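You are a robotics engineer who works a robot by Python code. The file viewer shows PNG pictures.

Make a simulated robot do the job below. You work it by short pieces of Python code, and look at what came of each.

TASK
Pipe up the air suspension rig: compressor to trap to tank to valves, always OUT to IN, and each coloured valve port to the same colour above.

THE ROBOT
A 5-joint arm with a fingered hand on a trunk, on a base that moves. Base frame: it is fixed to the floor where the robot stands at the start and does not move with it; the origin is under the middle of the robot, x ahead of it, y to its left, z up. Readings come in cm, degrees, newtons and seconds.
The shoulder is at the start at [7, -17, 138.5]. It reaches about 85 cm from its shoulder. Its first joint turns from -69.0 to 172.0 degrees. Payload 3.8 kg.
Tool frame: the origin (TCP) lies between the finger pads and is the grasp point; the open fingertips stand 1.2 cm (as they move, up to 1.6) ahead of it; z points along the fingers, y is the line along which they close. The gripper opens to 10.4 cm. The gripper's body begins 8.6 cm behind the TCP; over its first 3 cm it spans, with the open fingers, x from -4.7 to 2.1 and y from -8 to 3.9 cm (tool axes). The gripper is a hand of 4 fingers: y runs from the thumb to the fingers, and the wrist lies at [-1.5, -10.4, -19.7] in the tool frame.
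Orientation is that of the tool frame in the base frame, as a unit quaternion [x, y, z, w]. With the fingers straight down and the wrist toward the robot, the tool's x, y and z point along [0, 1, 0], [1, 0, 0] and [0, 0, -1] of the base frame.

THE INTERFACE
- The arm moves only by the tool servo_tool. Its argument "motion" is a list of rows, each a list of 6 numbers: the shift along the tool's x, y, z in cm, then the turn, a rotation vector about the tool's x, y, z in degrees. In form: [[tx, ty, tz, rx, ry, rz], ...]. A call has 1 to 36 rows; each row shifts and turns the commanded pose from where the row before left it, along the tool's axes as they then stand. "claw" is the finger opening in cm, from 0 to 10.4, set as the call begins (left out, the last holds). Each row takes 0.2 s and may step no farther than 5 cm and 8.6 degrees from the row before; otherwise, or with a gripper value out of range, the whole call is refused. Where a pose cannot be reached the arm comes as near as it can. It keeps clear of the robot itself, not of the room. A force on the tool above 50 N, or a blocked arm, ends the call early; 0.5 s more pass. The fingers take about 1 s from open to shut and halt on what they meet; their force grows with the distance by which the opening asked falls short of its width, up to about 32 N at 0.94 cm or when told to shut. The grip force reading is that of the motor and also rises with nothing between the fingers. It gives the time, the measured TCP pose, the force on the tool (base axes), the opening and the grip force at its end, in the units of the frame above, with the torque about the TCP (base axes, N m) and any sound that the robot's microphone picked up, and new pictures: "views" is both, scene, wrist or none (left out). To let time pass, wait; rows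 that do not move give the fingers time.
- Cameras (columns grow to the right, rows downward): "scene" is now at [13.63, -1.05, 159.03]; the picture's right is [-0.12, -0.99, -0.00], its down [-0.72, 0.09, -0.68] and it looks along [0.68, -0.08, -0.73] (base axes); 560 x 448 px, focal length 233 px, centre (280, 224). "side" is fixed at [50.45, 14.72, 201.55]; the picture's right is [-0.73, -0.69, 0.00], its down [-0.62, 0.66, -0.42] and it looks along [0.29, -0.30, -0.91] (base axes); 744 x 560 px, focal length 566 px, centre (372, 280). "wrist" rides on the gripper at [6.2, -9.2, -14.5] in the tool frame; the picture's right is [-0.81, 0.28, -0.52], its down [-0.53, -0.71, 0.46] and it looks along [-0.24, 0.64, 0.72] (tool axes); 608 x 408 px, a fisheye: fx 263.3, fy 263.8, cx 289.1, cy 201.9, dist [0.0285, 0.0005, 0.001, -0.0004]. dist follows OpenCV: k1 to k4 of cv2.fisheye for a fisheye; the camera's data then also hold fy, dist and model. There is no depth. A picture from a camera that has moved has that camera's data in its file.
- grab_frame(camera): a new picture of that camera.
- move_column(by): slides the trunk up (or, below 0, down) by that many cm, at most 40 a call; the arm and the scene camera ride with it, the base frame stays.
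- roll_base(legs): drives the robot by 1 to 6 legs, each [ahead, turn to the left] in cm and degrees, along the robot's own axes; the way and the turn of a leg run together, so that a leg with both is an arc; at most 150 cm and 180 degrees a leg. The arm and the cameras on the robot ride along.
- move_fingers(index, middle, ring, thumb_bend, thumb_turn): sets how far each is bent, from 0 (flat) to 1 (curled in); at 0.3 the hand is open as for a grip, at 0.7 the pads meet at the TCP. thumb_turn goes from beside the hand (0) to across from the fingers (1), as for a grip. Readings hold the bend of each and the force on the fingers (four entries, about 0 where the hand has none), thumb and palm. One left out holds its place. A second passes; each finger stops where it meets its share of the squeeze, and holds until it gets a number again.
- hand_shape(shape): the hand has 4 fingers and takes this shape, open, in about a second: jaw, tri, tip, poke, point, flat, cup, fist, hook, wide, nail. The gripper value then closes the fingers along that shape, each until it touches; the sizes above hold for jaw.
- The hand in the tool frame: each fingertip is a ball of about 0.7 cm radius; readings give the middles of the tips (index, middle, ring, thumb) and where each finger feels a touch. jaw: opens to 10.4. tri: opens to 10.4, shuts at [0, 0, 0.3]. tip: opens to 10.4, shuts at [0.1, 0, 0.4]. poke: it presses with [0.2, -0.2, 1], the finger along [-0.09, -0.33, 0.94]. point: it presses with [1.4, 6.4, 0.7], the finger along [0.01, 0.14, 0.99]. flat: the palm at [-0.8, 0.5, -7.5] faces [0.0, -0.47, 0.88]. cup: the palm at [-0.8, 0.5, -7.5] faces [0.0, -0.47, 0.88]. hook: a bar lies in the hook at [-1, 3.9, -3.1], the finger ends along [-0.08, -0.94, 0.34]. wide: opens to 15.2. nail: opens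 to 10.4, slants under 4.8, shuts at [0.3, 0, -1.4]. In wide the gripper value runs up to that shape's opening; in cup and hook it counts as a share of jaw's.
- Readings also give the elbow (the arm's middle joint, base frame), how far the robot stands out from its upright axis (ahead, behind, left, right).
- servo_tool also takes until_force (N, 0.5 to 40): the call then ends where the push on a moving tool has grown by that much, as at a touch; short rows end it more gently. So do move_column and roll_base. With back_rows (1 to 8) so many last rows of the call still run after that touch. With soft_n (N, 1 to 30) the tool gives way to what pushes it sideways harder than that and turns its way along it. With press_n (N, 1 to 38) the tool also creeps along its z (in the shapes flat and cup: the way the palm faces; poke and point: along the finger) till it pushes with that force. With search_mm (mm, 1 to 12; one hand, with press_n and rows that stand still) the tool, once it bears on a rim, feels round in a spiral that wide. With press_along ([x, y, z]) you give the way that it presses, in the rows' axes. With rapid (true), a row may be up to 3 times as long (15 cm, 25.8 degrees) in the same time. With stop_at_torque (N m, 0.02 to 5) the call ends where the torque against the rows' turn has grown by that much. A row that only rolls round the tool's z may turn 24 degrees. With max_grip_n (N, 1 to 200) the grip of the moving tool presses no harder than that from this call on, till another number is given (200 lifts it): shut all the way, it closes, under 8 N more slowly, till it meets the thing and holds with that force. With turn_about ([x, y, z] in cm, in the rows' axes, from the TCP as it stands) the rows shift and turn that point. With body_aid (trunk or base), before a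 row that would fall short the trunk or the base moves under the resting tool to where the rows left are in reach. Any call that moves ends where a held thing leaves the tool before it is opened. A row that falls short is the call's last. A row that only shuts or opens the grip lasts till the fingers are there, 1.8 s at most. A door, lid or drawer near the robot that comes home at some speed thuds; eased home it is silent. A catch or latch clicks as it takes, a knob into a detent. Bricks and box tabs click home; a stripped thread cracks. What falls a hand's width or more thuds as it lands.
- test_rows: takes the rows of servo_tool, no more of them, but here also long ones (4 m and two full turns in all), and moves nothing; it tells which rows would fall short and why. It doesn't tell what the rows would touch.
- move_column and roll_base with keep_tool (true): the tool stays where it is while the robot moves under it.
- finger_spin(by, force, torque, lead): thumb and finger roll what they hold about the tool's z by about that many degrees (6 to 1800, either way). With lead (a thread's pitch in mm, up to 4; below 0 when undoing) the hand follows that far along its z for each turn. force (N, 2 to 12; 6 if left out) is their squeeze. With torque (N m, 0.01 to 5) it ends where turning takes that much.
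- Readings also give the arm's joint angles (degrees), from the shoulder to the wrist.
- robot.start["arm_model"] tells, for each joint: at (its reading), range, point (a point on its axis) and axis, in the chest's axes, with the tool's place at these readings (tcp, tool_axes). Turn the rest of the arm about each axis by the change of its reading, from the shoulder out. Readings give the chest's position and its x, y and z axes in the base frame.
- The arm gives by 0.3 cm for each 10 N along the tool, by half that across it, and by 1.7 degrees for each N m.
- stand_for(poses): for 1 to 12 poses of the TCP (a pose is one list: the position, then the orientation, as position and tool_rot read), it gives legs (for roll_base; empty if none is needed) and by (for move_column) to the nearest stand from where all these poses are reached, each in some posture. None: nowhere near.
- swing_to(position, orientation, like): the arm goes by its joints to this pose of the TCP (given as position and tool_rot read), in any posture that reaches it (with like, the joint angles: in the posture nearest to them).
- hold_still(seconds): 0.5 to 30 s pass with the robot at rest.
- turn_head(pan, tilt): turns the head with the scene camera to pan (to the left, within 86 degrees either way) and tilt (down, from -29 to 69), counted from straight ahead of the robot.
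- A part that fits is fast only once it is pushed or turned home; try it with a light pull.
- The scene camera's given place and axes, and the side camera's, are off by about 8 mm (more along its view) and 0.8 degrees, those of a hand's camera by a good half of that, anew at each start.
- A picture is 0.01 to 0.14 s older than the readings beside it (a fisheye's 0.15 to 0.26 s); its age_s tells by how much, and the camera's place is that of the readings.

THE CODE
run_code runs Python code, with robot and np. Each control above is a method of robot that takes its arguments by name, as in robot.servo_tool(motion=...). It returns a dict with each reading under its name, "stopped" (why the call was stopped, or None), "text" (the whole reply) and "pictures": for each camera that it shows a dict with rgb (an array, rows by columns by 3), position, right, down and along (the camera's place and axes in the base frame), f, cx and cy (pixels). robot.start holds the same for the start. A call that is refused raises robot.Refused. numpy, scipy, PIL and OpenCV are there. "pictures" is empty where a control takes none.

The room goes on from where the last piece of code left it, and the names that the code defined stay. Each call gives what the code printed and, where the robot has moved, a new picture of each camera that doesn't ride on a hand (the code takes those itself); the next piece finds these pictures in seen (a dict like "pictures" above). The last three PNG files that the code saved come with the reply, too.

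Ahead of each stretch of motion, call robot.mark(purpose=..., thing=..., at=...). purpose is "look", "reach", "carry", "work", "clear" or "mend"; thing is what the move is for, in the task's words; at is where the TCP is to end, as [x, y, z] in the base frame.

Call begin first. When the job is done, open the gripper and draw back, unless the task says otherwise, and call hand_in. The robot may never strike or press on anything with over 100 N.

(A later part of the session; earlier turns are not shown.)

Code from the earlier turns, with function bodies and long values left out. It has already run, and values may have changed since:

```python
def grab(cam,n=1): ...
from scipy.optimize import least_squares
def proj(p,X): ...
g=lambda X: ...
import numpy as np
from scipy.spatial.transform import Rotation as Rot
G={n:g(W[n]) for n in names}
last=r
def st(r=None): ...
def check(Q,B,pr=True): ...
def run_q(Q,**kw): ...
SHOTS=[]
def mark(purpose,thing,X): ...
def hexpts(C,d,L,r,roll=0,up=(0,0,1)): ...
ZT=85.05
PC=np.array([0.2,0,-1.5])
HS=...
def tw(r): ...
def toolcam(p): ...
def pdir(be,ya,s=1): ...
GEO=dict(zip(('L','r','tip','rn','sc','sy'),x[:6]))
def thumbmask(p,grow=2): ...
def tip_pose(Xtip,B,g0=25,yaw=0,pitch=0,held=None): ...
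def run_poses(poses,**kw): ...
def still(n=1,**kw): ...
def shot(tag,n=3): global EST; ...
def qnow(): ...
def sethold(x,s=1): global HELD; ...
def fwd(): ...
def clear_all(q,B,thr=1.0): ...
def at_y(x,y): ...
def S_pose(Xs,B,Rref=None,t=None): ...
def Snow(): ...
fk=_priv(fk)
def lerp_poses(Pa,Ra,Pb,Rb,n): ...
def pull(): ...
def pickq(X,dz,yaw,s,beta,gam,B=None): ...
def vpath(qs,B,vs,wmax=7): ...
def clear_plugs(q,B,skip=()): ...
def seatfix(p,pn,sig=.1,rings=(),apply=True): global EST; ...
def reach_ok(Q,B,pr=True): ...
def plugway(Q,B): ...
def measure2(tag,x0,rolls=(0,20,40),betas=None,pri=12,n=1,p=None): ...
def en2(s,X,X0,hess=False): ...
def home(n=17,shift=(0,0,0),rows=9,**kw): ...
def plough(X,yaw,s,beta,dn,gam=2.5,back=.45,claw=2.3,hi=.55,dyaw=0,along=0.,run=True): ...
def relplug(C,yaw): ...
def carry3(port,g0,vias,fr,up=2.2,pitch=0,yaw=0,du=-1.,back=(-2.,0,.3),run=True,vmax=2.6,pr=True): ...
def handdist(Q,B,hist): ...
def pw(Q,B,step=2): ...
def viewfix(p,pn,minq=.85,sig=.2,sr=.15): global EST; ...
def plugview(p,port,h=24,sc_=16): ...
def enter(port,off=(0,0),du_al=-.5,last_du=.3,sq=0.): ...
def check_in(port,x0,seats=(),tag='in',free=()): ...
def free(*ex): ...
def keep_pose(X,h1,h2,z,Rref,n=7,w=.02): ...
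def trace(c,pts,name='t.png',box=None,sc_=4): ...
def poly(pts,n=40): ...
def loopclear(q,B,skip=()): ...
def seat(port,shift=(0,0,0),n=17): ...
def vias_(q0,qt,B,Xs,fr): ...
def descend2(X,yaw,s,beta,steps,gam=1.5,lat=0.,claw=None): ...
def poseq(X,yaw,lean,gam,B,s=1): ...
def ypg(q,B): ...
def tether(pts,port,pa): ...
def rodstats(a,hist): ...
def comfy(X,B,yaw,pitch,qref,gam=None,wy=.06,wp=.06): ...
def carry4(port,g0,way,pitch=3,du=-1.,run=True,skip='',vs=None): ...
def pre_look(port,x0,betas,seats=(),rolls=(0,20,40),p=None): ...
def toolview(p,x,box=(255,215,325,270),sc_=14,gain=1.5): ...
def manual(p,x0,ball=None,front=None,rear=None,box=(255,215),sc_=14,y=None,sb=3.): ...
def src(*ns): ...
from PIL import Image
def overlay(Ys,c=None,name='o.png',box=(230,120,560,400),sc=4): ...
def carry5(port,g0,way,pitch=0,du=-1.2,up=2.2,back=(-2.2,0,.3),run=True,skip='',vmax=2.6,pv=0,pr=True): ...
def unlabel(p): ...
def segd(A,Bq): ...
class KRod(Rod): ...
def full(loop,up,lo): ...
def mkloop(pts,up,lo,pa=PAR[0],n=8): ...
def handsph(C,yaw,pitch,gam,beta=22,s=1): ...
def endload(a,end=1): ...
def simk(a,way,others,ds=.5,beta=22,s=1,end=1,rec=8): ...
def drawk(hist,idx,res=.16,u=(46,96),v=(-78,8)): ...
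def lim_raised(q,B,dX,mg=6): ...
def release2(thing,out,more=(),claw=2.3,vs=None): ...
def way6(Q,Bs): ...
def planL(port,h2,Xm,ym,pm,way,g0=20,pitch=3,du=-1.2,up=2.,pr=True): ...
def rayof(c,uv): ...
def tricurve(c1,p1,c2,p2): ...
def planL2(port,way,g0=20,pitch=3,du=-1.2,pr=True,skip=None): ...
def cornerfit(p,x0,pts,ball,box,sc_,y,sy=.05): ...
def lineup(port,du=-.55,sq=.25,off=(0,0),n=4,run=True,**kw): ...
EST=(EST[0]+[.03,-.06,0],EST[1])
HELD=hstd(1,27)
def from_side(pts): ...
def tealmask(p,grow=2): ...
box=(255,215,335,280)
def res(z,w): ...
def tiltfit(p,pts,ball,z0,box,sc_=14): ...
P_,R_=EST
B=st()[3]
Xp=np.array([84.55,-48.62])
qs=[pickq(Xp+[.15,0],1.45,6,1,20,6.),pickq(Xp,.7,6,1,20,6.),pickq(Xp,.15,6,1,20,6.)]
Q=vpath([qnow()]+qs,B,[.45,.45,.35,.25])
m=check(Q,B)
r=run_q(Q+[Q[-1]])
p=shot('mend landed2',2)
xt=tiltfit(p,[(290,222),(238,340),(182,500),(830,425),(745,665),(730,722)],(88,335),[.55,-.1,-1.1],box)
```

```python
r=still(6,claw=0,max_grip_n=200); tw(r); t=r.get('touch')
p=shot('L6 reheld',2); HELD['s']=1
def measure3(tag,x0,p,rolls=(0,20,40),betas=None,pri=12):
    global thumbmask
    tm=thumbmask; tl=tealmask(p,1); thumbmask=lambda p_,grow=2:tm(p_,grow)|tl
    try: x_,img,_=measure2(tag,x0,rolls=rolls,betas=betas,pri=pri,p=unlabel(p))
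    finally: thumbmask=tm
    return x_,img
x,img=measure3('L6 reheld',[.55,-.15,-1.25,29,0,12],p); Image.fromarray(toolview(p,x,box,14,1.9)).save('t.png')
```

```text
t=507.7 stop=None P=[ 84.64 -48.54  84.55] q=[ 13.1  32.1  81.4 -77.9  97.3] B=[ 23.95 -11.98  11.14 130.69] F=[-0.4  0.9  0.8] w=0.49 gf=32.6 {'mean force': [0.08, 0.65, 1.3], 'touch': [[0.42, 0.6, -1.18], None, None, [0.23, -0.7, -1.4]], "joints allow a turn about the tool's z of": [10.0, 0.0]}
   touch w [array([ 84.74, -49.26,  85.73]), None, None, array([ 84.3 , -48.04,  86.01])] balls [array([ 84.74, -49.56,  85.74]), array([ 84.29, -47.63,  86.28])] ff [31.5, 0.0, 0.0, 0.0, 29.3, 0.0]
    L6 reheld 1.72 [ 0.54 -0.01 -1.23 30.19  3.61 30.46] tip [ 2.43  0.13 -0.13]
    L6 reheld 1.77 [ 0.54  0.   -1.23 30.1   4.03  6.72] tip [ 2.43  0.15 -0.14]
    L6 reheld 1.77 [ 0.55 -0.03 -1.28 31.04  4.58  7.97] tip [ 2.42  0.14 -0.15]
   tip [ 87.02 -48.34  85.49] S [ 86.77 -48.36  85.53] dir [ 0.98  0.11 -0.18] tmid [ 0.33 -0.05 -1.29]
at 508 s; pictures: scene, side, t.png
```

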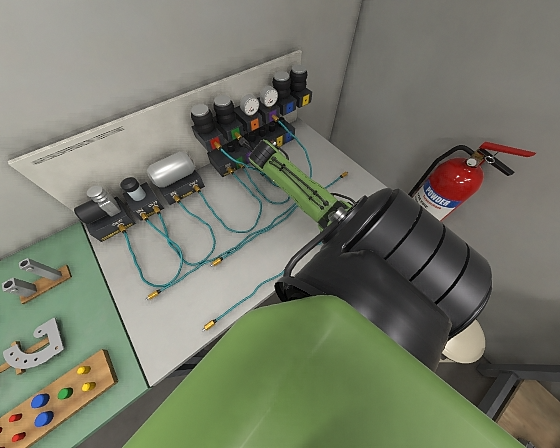

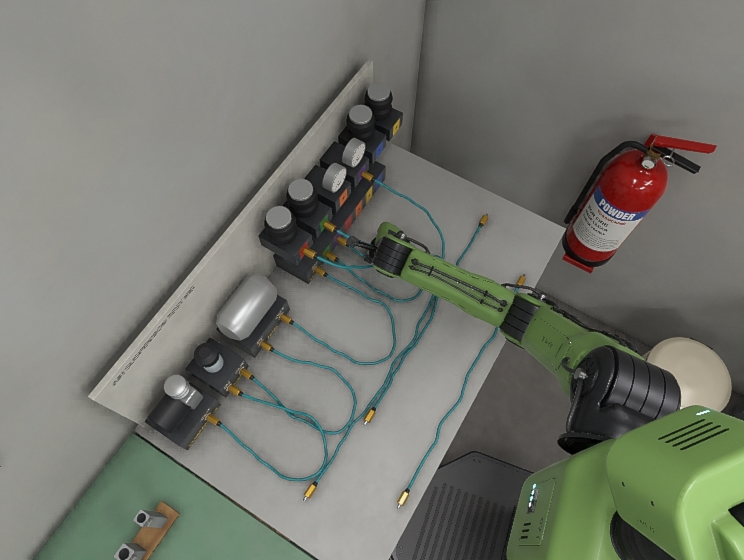

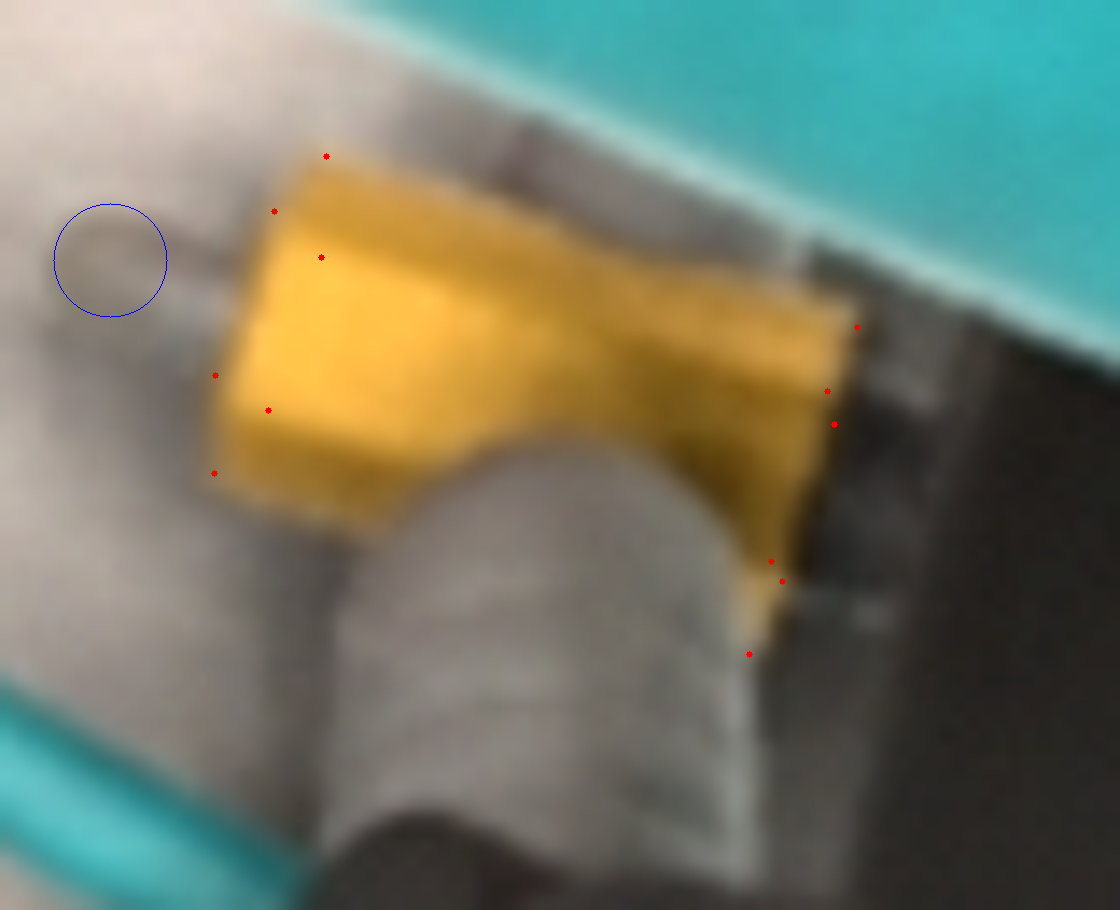

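```python
x=at_y(np.array([.54,-.02,-1.24,29.5,2.5,30.]),-.06); sethold(x,1); B=st()[3]; q0=qnow()
o=tip_pose(G['lR']+[-.95,0,0],B,11,0,-1); oe=tip_pose(G['lR']+[1,0,0],B,o['gam'],0,-1)
print('gam',o['gam'],'lean',np.degrees(np.arcsin(o['R'][0,2])),clear_all(oe['q'],B,1.),clear_plugs(oe['q'],B))
qa=lim_raised(q0,B,np.array([0,-.2,1.])); qb=lim_raised(o['q'],B,np.array([-1.6,.1,.1]))
Q=vpath([q0,qa,qb,o['q']],B,[.5,1.,1.,.45]); m=check(Q,B); print([clear_plugs(q,B)[:2] for q in Q]); assert m>.2 and reach_ok(Q,B)
mark('carry','red hose to the red valve port',o['P'])
r=run_q(Q+[Q[-1]]); tw(r); print(g(r['wrist_torque']))
p=shot('lR pre',2); Image.fromarray(np.clip(p['rgb']*1.4,0,255).astype(np.uint8)).resize((1216,816),Image.LANCZOS).save('w.png')
x,img=measure3('lR pre',x,p,rolls=(30,),betas=(22,30)); Image.fromarray(toolview(p,x,box,14,1.9)).save('t.png')
```

```text
gam 9.273508917766407 lean 28.486330968044896 [(1, 9, 0.98), (2, 9, 0.55), (9, 9, 0.96)] (-0.0, 'lP', [0.2, -3.8, -2.2])
rows 8 minclear (0.67, 2, 0) at 0 margin 36.0
 tcp [[84.8, -48.5, 85.1], [85.0, -48.8, 85.7], [85.7, -49.3, 86.0], [86.5, -49.7, 86.2], [87.3, -50.1, 86.3], [88.2, -50.4, 86.3], [88.8, -50.5, 86.3], [89.3, -50.4, 86.2]] [ 89.3  -50.42  86.23]
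[(1.13, 'uG'), (1.03, 'lP'), (0.51, 'lP'), (0.15, 'lP'), (0.17, 'lP'), (0.35, 'lP'), (0.35, 'lP'), (0.32, 'lP')]
t=509.9 stop=None P=[ 89.23 -50.76  86.31] q=[ 19.1  32.6  72.8 -70.9 106. ] B=[ 23.95 -11.99  11.14 130.69] F=[0.3 0.8 0.3] w=0.48 gf=31.5 {'touch': [[0.41, 0.6, -1.22], None, None, [0.3, -0.7, -1.38]], "joints allow a turn about the tool's z of": [0.0, -30.0]}
   err [-0.07 -0.33  0.08] [-0.1  -0.07 -0.38]
   touch w [array([ 89.03, -51.56,  87.46]), None, None, array([ 88.81, -50.3 ,  87.76])] balls [array([ 89.02, -51.85,  87.42]), array([ 88.75, -49.91,  88.04])] ff [31.1, 0.0, 0.0, 0.0, 29.4, 0.0]
[-0.01  0.   -0.01]
    lR pre 1.91 [ 0.42 -0.02 -1.15 34.88 15.27 16.09] tip [2.16 0.55 0.06]
    lR pre 1.91 [ 0.4   0.01 -1.1  35.99 16.08 15.25] tip [2.1  0.62 0.14]
   tip [ 91.21 -51.27  87.16] S [ 90.97 -51.22  87.2 ] dir [ 0.97 -0.21 -0.14] tmid [ 0.35 -0.05 -1.3 ]
at 510 s; pictures: scene, side, w.png, t.png
```

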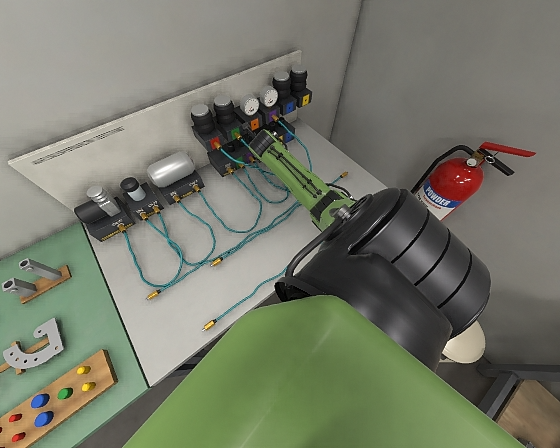

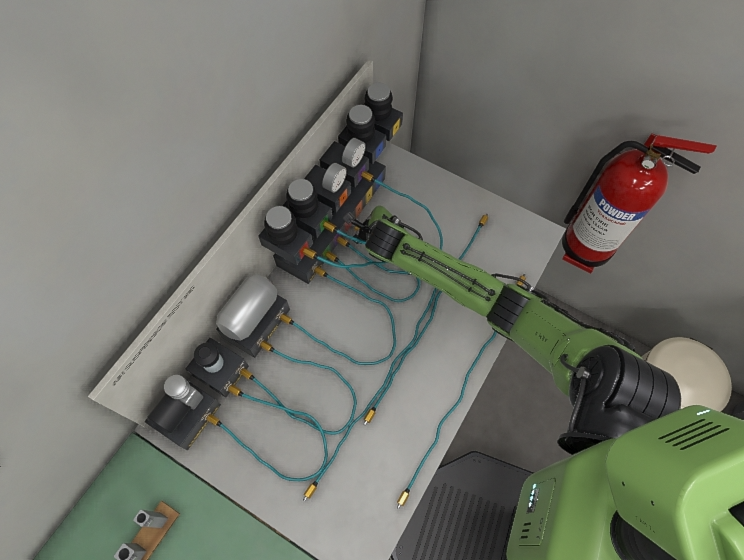

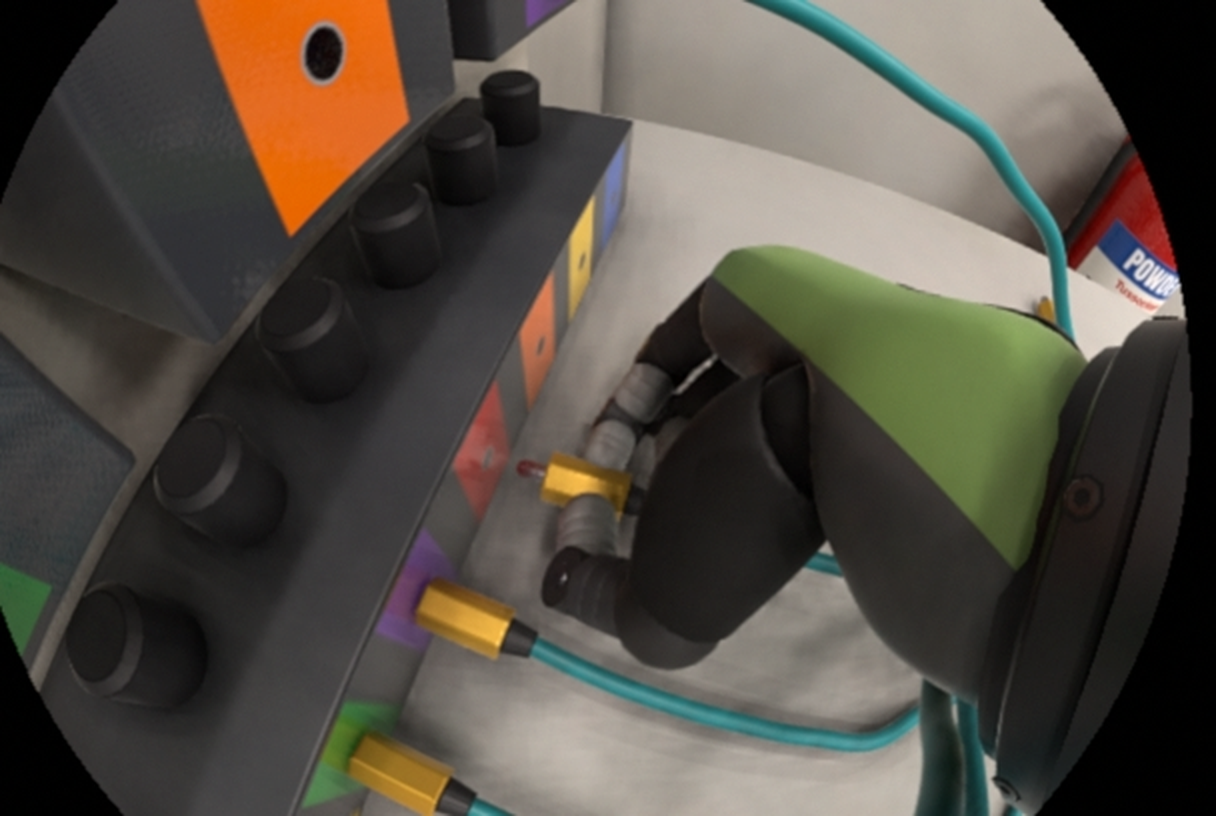

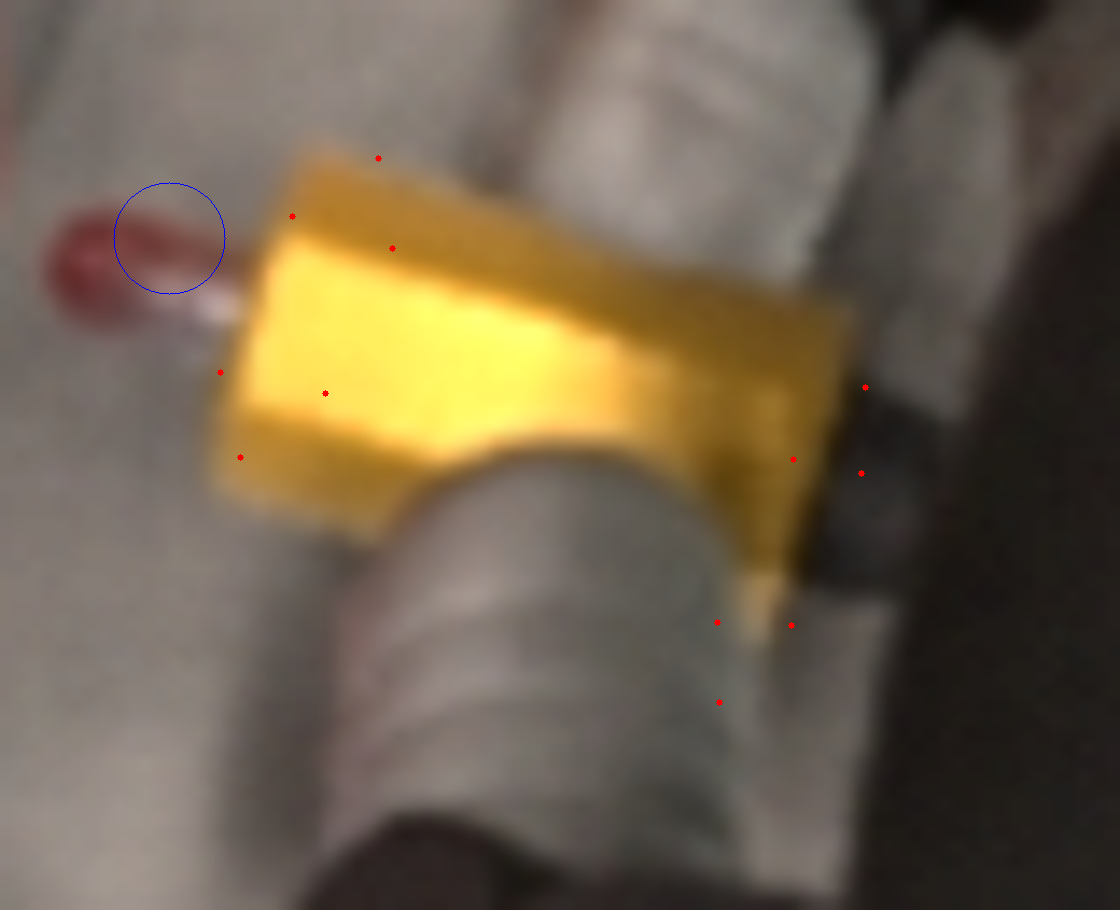

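```python
x=cornerfit(p,[.54,-.05,-1.24,29,2,30],[(320,145),(288,232),(243,402),(212,490),(855,315),(800,570),(760,650)],(102,268),box,14,-.06,sy=.03); sethold(x,1)
EST=p['est']; viewfix(p,['uO','lR','lO','lY'],minq=.75); ims=seatfix(unlabel(p),['lP','lG'],sig=.06)
print('S',Snow()-G['lR'],'C',EST[0]+EST[1]@HELD['C']-G['lR'],'dir',EST[1]@HELD['d'],EST[0]-st()[0])
Image.fromarray(np.hstack([toolview(p,x,box,10,1.6)[:640],plugview(p,'lR',h=32,sc_=10)])).save('t.png')
```

```text
cornerfit [ 0.56 -0.06 -1.31 22.34 -3.03 30.06] cost 2.0 sd [0.02 0.03 0.05 1.66 1.16 1.92]
   viewfix ['uO', 'lO', 'lY'] [ 0.06  0.08 -0.03 -0.01  0.04 -0.01] sd [0.03 0.03 0.02] rms px 0.07
   seat lP [-0.13  0.04 -0.03] roll -7 cost 1.68
   seat lG [-0.09  0.07 -0.01] roll 23 cost 1.03
   seatfix [ 0.09 -0.04  0.01]
S [-1.11 -0.04  0.31] C [-3.03 -0.18  0.07] dir [0.99 0.07 0.12] [ 0.19  0.16 -0.06]
at 510 s; pictures: t.png
```

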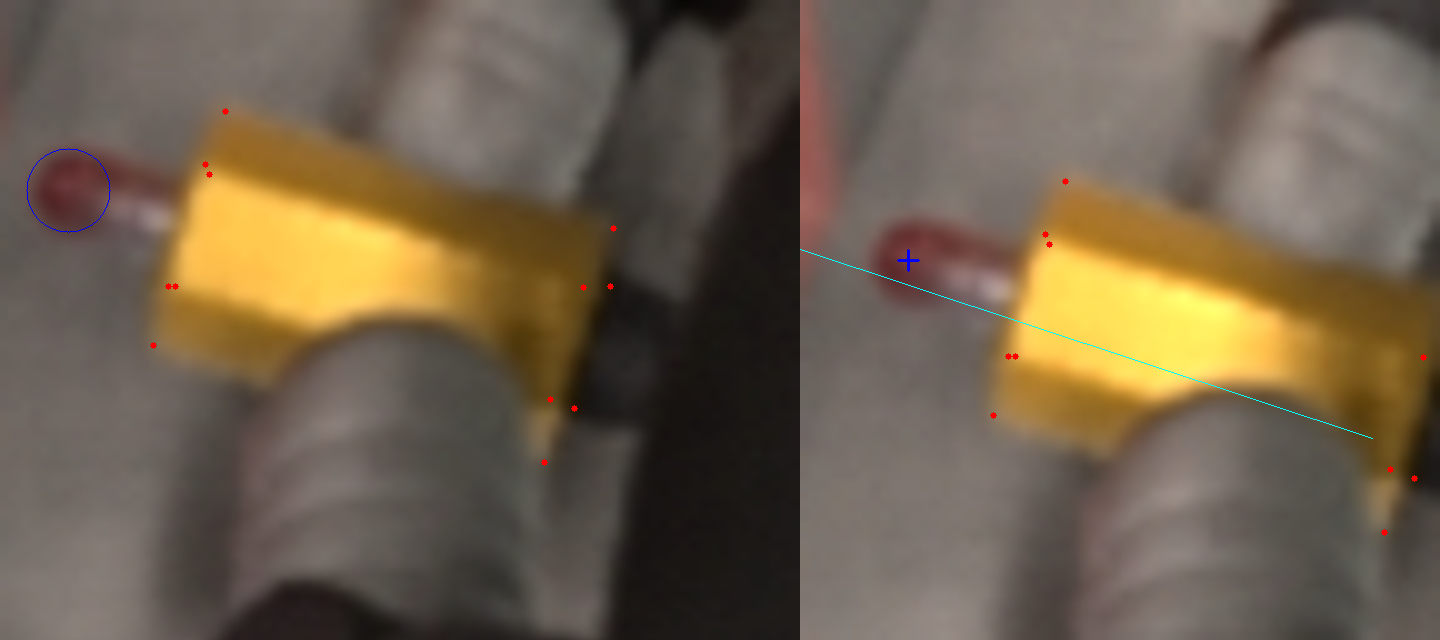

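```python
p0=[s_ for s_ in SHOTS if s_['tag']=='L6 reheld'][-1]
x_=cornerfit(p0,[.54,-.05,-1.24,29,2,30],[(322,148),(285,228),(240,400),(208,482),(858,312),(795,575),(760,648)],(105,268),box,14,-.06,sy=.03)
sd_=grab('side',4); overlay([[Snow(),Snow()-EST[1]@HELD['d']*.75,G['lP']-[1.2,0,0],G['lR'],G['uO']]],box=(330,195,380,245),sc=16)
P_,R_=EST; print('lean',np.degrees(np.arcsin(R_[0,2])))
```

```text
cornerfit [ 0.56 -0.06 -1.32 22.88 -2.37 29.35] cost 2.3 sd [0.02 0.03 0.05 1.65 1.15 1.91]
lean 28.597254308524906
at 510 s; pictures: o.png
```

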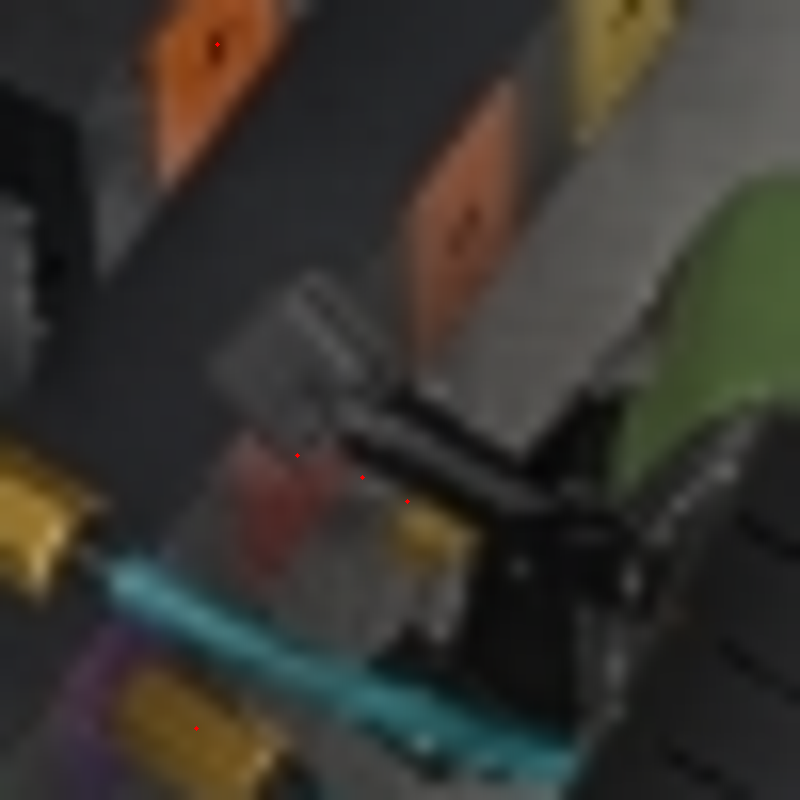

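```python
B=st()[3]; Ra=EST[1]; d=Ra@HELD['d']
for sq in (0,.4,.7,1.):
    ax=np.cross(d,[1,0,0]); ax=ax/np.linalg.norm(ax)*np.arccos(d[0])*sq; o=S_pose(G['lR']+[.75,0,0],B,Rot.from_rotvec(ax).as_matrix()@Ra)
    print(sq,'dir',o['R']@HELD['d'],'lean',np.degrees(np.arcsin(o['R'][0,2])).round(1),'gam',np.degrees(np.arcsin(-o['R'][2,1])).round(1),clear_all(o['q'],B,.9),clear_plugs(o['q'],B),o['P']+o['R']@HS[17,:3])
```

```text
0 dir [0.99 0.07 0.12] lean 28.6 gam 10.7 [(2, 9, 0.53)] (-0.12, 'lP', [0.2, -3.8, -2.2]) [ 89.13 -44.   103.91]
0.4 dir [1.   0.04 0.08] lean 26.1 gam 11.5 [(2, 9, 0.63), (9, 9, 0.77), (17, 11, 0.55)] (-0.03, 'lP', [0.2, -3.8, -2.2]) [ 90.12 -44.13 104.17]
0.7 dir [1.   0.02 0.04] lean 24.2 gam 12.1 [(2, 9, 0.71), (9, 9, 0.65), (17, 13, 0.1)] (0.05, 'lP', [0.2, -3.8, -2.2]) [ 90.86 -44.28 104.34]
1.0 dir [1. 0. 0.] lean 22.3 gam 12.8 [(2, 9, 0.78), (9, 9, 0.53), (17, 13, -0.48)] (0.15, 'lP', [0.2, -3.8, -2.2]) [ 91.61 -44.46 104.49]
at 510 s; pictures: none, as the robot has not moved
```

```python
mark('work','plug into the red valve port',EST[0]+[2,0,-.1])
r=enter('lR',sq=.6,du_al=-.45)
p=shot('lR in',2); Image.fromarray(np.clip(p['rgb']*1.4,0,255).astype(np.uint8)).resize((1216,816),Image.LANCZOS).save('w.png')
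ims=seatfix(unlabel(p),['lP','lG'],sig=.1); print('S',Snow()-G['lR'],'dir',EST[1]@HELD['d'],EST[0]-st()[0])
Image.fromarray(np.hstack([toolview(p,x,box,10,1.6)[:640],plugview(p,'lR',h=32,sc_=10)])).save('t.png')
```

```text
clear [(17, 11, 0.59)] (0.03, 'lP', [0.2, -3.8, -2.2]) dir [1.   0.03 0.05] [ 26.  31.  64. -74. 103.] body 41.3
t=512.8 stop=stopped in row 9: the force on the tool changed by as much as was asked; the commanded pose now lies on the row's line, as far along as the tool got P=[ 90.37 -50.45  86.18] q=[ 25.5  31.   65.7 -74.2 103.1] B=[ 23.92 -12.    11.14 130.69] F=[ 0.3 -1.4  1.6] w=0.5 gf=31.6 {'touch': [[0.37, 0.56, -1.28], None, None, [0.27, -0.71, -1.39]], "joints allow a turn about the tool's z of": [10.0, -20.0], 'stopped in row 9': "the force on the tool changed by as much as was asked; the commanded pose now lies on the row's line, as far along as the tool got"}
   err [-0.33 -0.03  0.1 ] [-0.37  0.07  0.05]
   touch w [array([ 90.16, -51.26,  87.36]), None, None, array([ 90.04, -50.02,  87.67])] balls [array([ 90.2 , -51.57,  87.26]), array([ 90.05, -49.65,  87.96])] ff [30.4, 0.0, 0.0, 0.0, 29.6, 0.1]
   S-port [-0.05 -0.02  0.09]
   seat lP [-0.12 -0.04 -0.01] roll 53 cost 1.9
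   seat lG [-0.08 -0.02 -0.01] roll 22 cost 1.57
   seatfix [ 0.1   0.03 -0.01]
S [0.03 0.03 0.08] dir [1.   0.03 0.05] [ 0.08  0.05 -0.02]
at 513 s; pictures: scene, side, w.png, t.png
```

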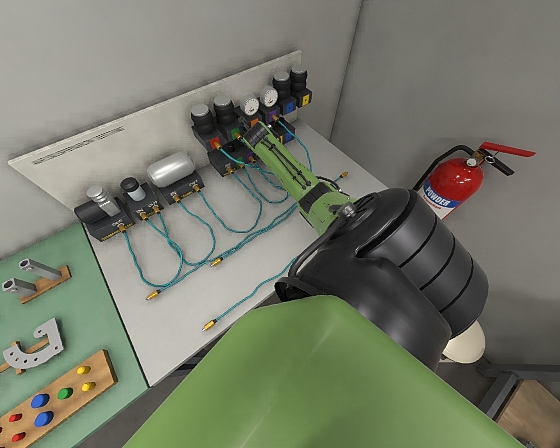

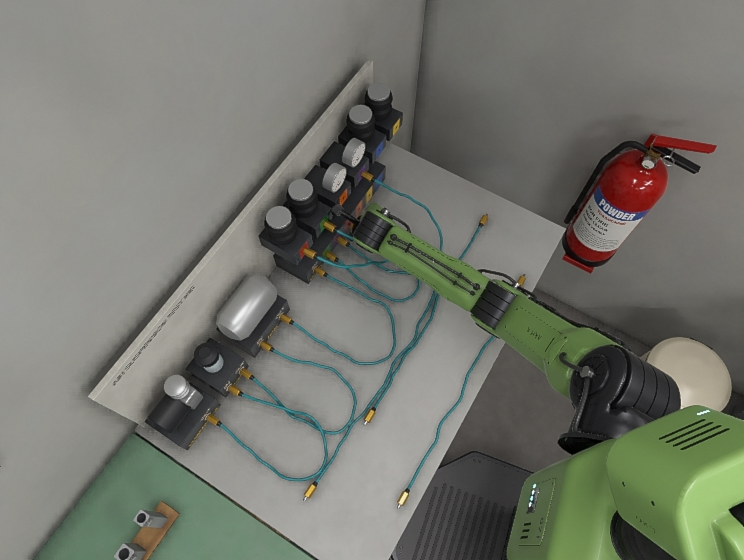

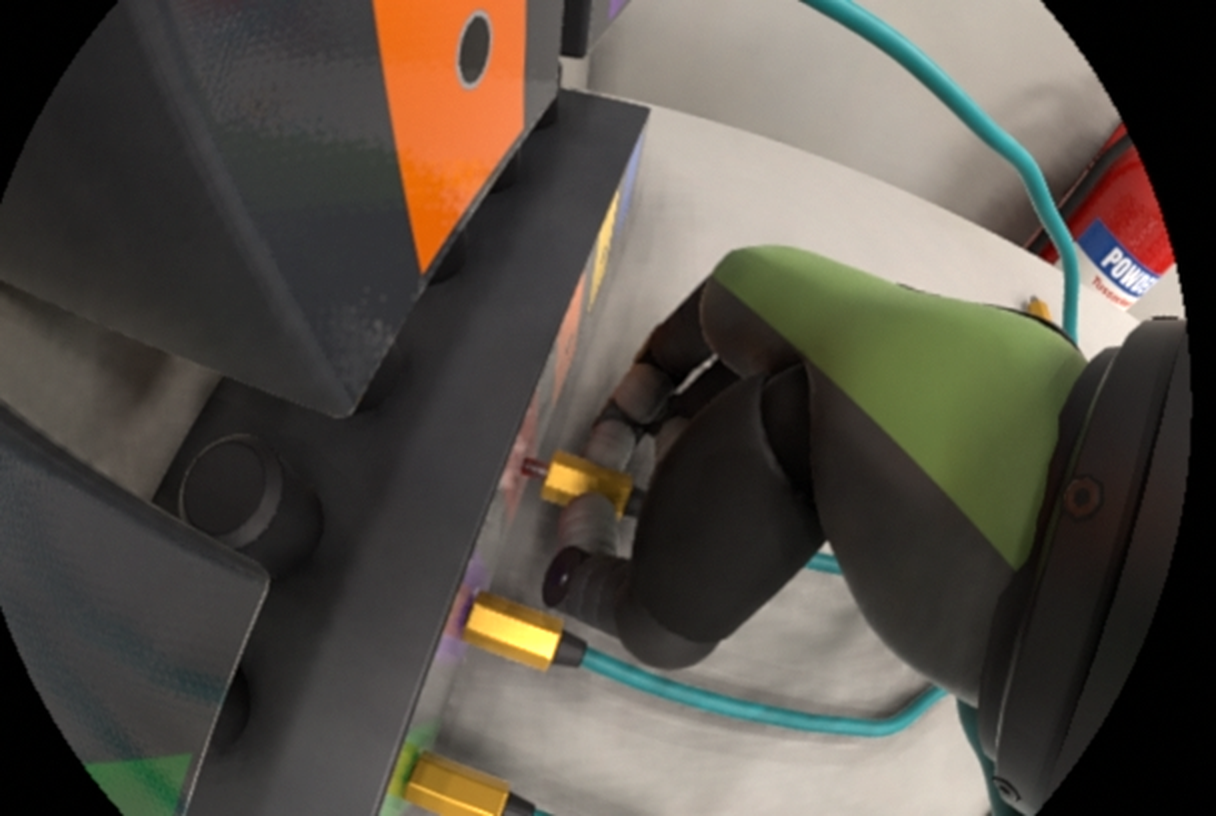

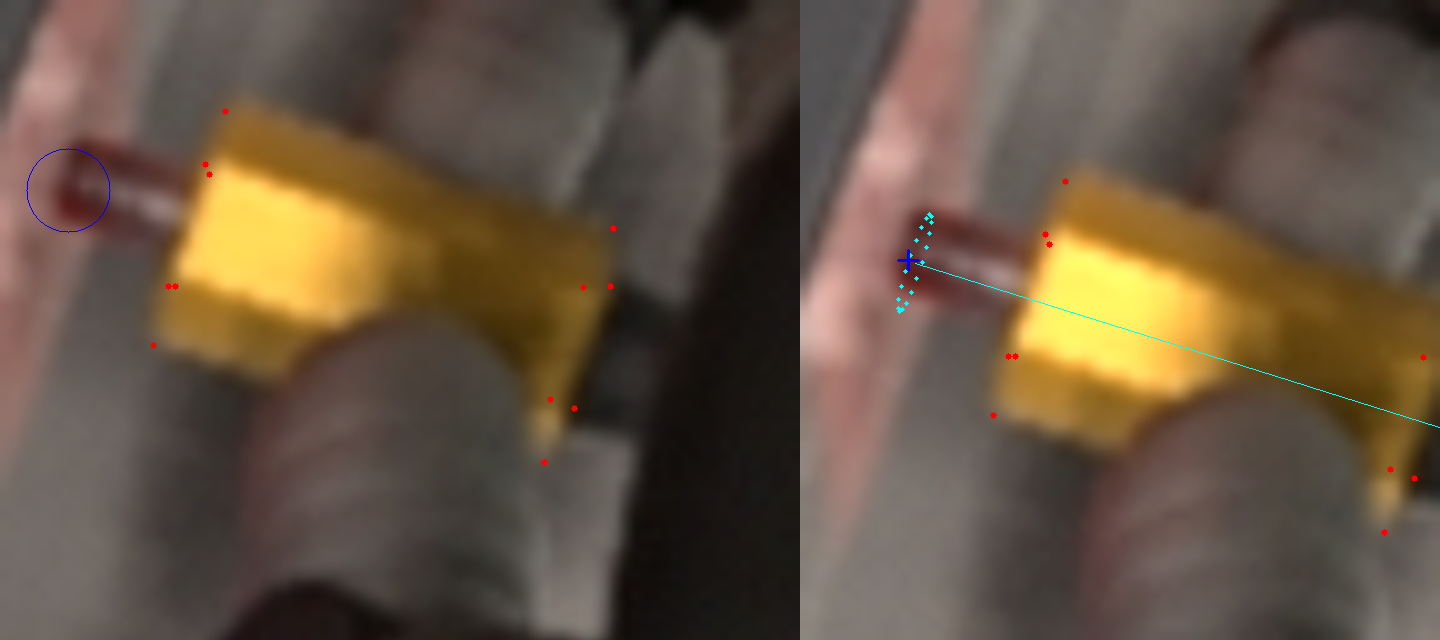

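```python
r=seat('lR',shift=(0,-.02,.14),n=18); print(r.get('snapped'),g(r['wrist_torque']))
p=shot('lR in',1); Image.fromarray(np.clip(p['rgb']*1.4,0,255).astype(np.uint8)).resize((1216,816),Image.LANCZOS).save('w.png')
```

```text
t=513.9 stop=None P=[ 90.52 -50.62  86.21] q=[ 26.4  30.9  64.3 -73.7 102.5] B=[ 23.85 -11.99  11.12 130.7 ] F=[-6.1  0.3  0.7] w=0.5 gf=31.9 {'mean force': [-4.81, -1.0, 0.99], 'touch': [[0.41, 0.64, -1.28], None, None, [0.26, -0.74, -1.37]], "joints allow a turn about the tool's z of": [20.0, -20.0]}
   touch w [array([ 90.35, -51.51,  87.39]), None, None, array([ 90.2 , -50.15,  87.68])] balls [array([ 90.35, -51.74,  87.29]), array([ 90.09, -49.76,  87.98])] ff [31.0, 0.1, 0.0, 0.1, 30.8, 0.0]
   sank 0.15 None
None [-0.03 -0.1   0.01]
at 514 s; pictures: scene, side, w.png
```

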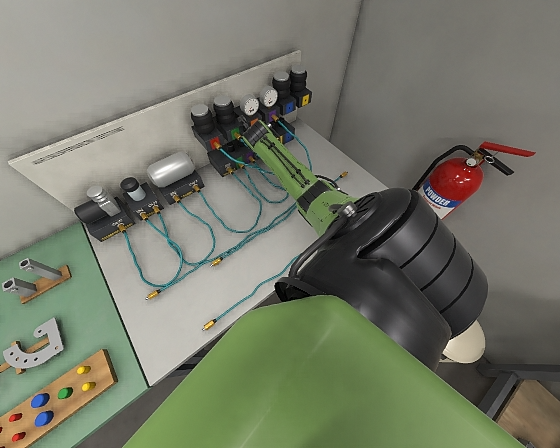

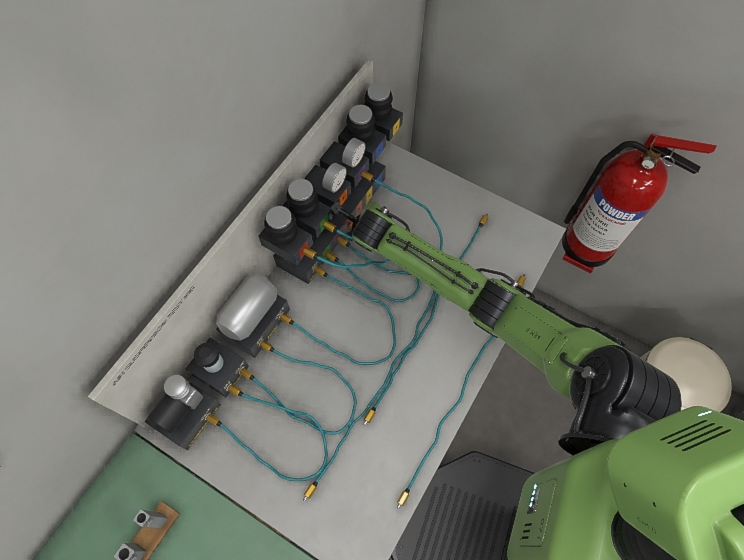

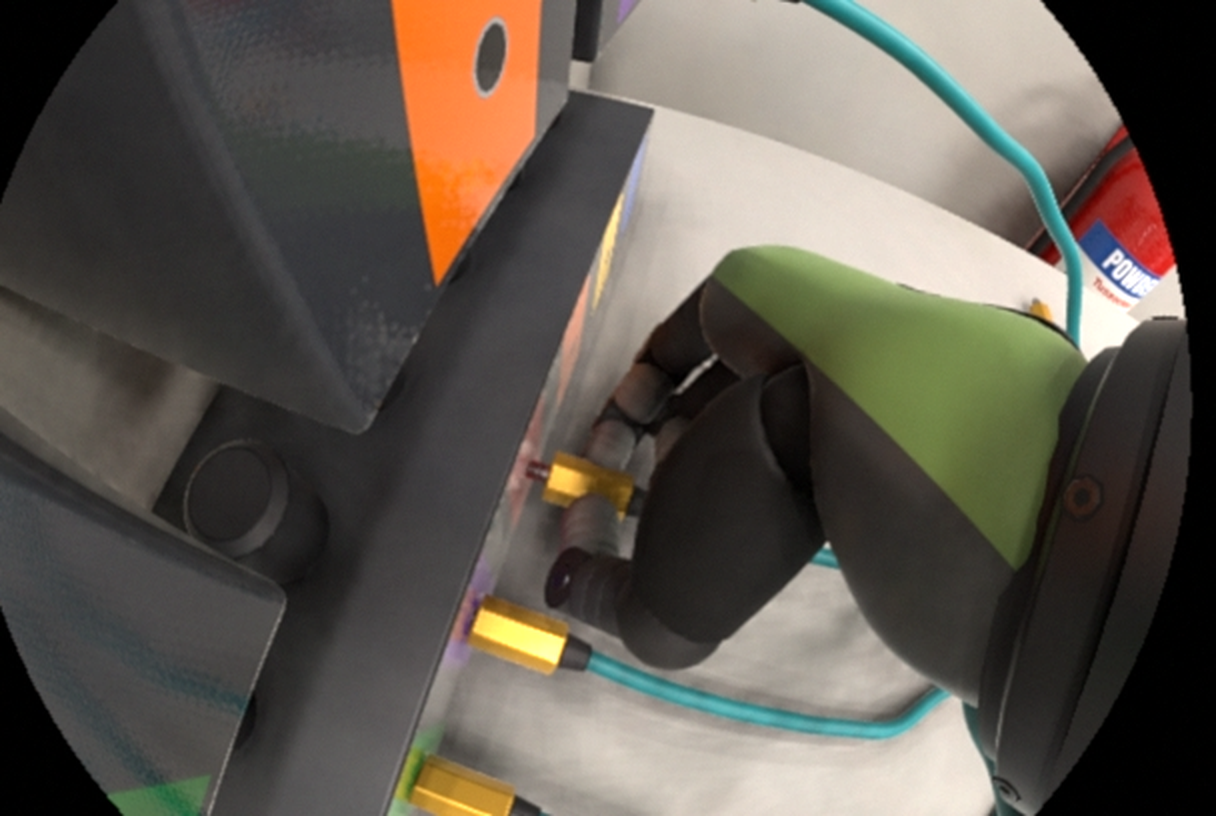

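```python
r=home(18,(0,0,.1),8); print(g(r['wrist_torque']))
if r.get('heard')=='snap': r=pull(); tw(r); print('SNAPPED')
p=shot('lR in',1); Image.fromarray(np.clip(p['rgb']*1.4,0,255).astype(np.uint8)).resize((1216,816),Image.LANCZOS).save('w.png')
```

```text
t=515.1 stop=None P=[ 90.86 -50.67  86.29] q=[ 27.6  30.7  62.5 -73.1 102. ] B=[ 23.77 -12.09  11.11 130.57] F=[-12.2  -0.7   1.3] w=0.5 gf=32.3 {'mean force': [-11.63, -2.91, 0.95], 'touch': [[0.25, 0.56, -1.3], None, None, [0.21, -0.73, -1.24]], 'out of reach, approached as far as the arm can': "row 4 (row 4: the arm can't take that pose from this posture; short by 0.0 cm and 0.0 degrees)", "joints allow a turn about the tool's z of": [20.0, -20.0]}
   touch w [array([ 90.54, -51.47,  87.44]), None, None, array([ 90.54, -50.19,  87.63])] balls [array([ 90.69, -51.8 ,  87.37]), array([ 90.23, -49.78,  87.94])] ff [31.1, 0.0, 0.0, 0.0, 31.5, 0.0]
[ 0.01 -0.16 -0.07]
at 515 s; pictures: scene, side, w.png
```

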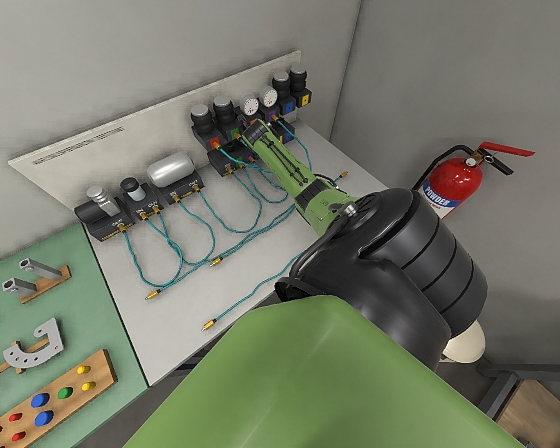

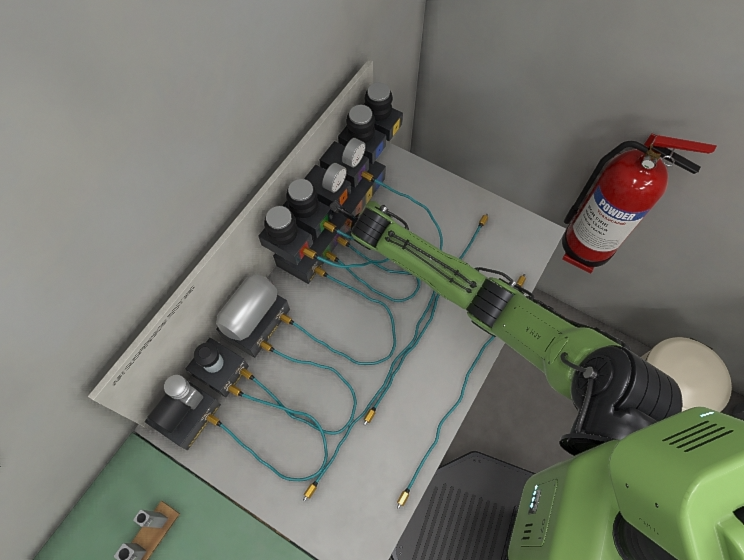

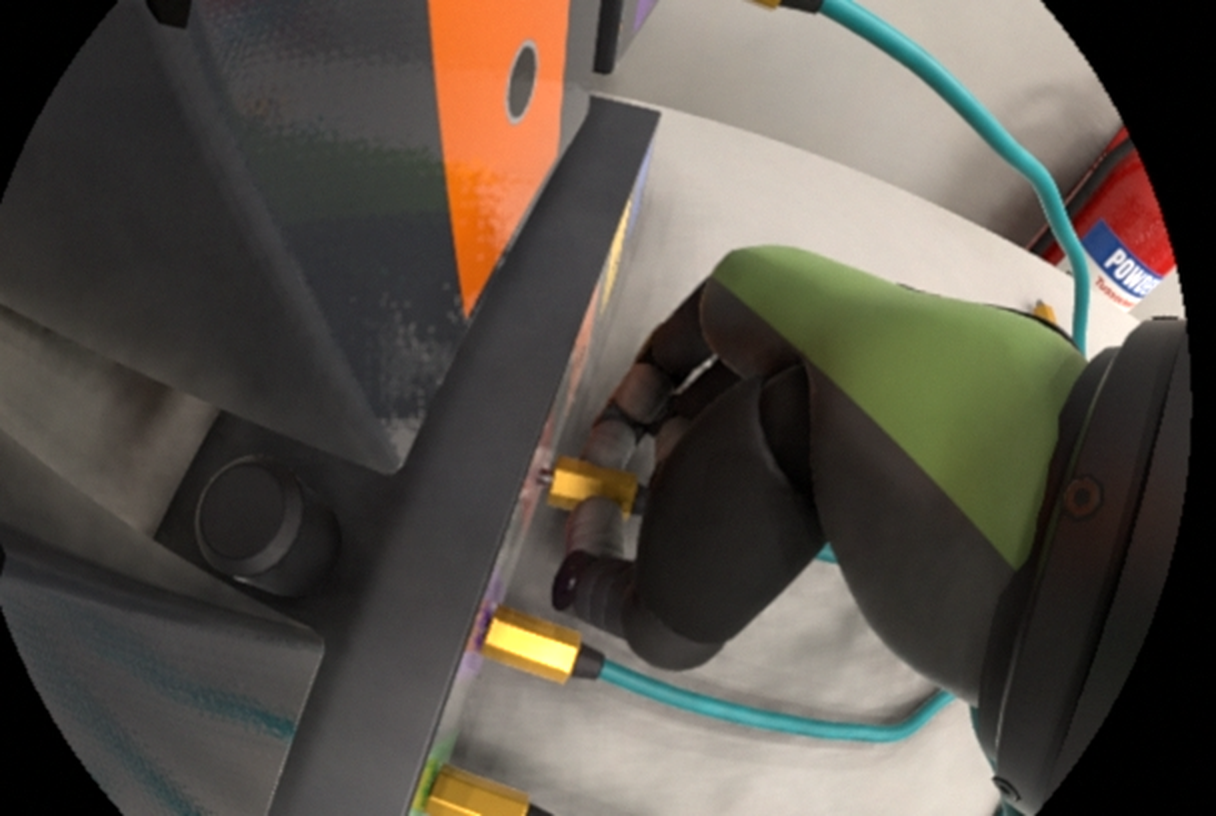

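```python
def home2(n=18,shift=(0,0,0),ahead=.55,rows=8):
    B=st()[3]; o=S_pose(Snow()+np.array(shift)+[ahead,0,0],B); P1=o['P']-[ahead,0,0]; print('   turn',o['x'].round(2))
    r=run_poses(lerp_poses(*EST,P1,o['R'],2)+[(P1,o['R'])]*(rows-2),press_n=n,press_along=fwd()); tw(r); print('   torque',g(r['wrist_torque'])); return r
r=home2(18,(0,0,.05))
if r.get('heard')=='snap': r=pull(); tw(r); print('SNAPPED')
p=shot('lR in',1); Image.fromarray(np.clip(p['rgb']*1.4,0,255).astype(np.uint8)).resize((1216,816),Image.LANCZOS).save('w.png')
```

```text
turn [ 0.34 -0.    0.01]
t=516.6 stop=None P=[ 91.22 -50.68  86.28] q=[ 28.7  30.5  61.  -72.6 101.3] B=[ 23.74 -12.03  11.13 130.56] F=[-15.3   3.2  -0.4] w=0.44 gf=31.9 {'mean force': [-13.64, -0.88, -0.34], 'touch': [[0.32, 0.59, -1.3], None, None, [0.18, -0.68, -1.38]], 'out of reach, approached as far as the arm can': "row 6 (row 6: the arm can't take that pose from this posture; short by 0.0 cm and 0.0 degrees)", "joints allow a turn about the tool's z of": [40.0, -20.0], 'heard': 'snap'}
   err [ 0.35 -0.06 -0.03] [-0.21  0.12  0.16]
   touch w [array([ 90.97, -51.53,  87.45]), None, None, array([ 90.82, -50.28,  87.72])] balls [array([ 90.98, -51.81,  87.4 ]), array([ 90.69, -49.83,  87.99])] ff [29.9, 0.1, 0.0, 0.1, 32.6, 0.1]
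   torque [-0.04 -0.21 -0.03]
t=518.2 stop=None P=[ 90.93 -50.56  86.37] q=[ 26.5  30.9  64.6 -73.8 102.5] B=[ 24.2  -12.02  11.15 130.7 ] F=[ 5.5  1.6 -1.3] w=0.32 gf=32.4 {'mean force': [1.66, 1.61, -1.41], 'touch': [[0.43, 0.51, -1.25], None, None, [0.55, -0.76, -1.25]], "joints allow a turn about the tool's z of": [10.0, -10.0]}
   pull: moved -0.29 F [ 2.   1.2 -1.4]
   touch w [array([ 90.79, -51.32,  87.56]), None, None, array([ 90.92, -50.08,  87.86])] balls [array([ 90.73, -51.68,  87.57]), array([ 90.64, -49.65,  88.07])] ff [29.3, 0.1, 0.0, 0.0, 30.2, 0.0]
SNAPPED
at 518 s; pictures: scene, side, w.png
```

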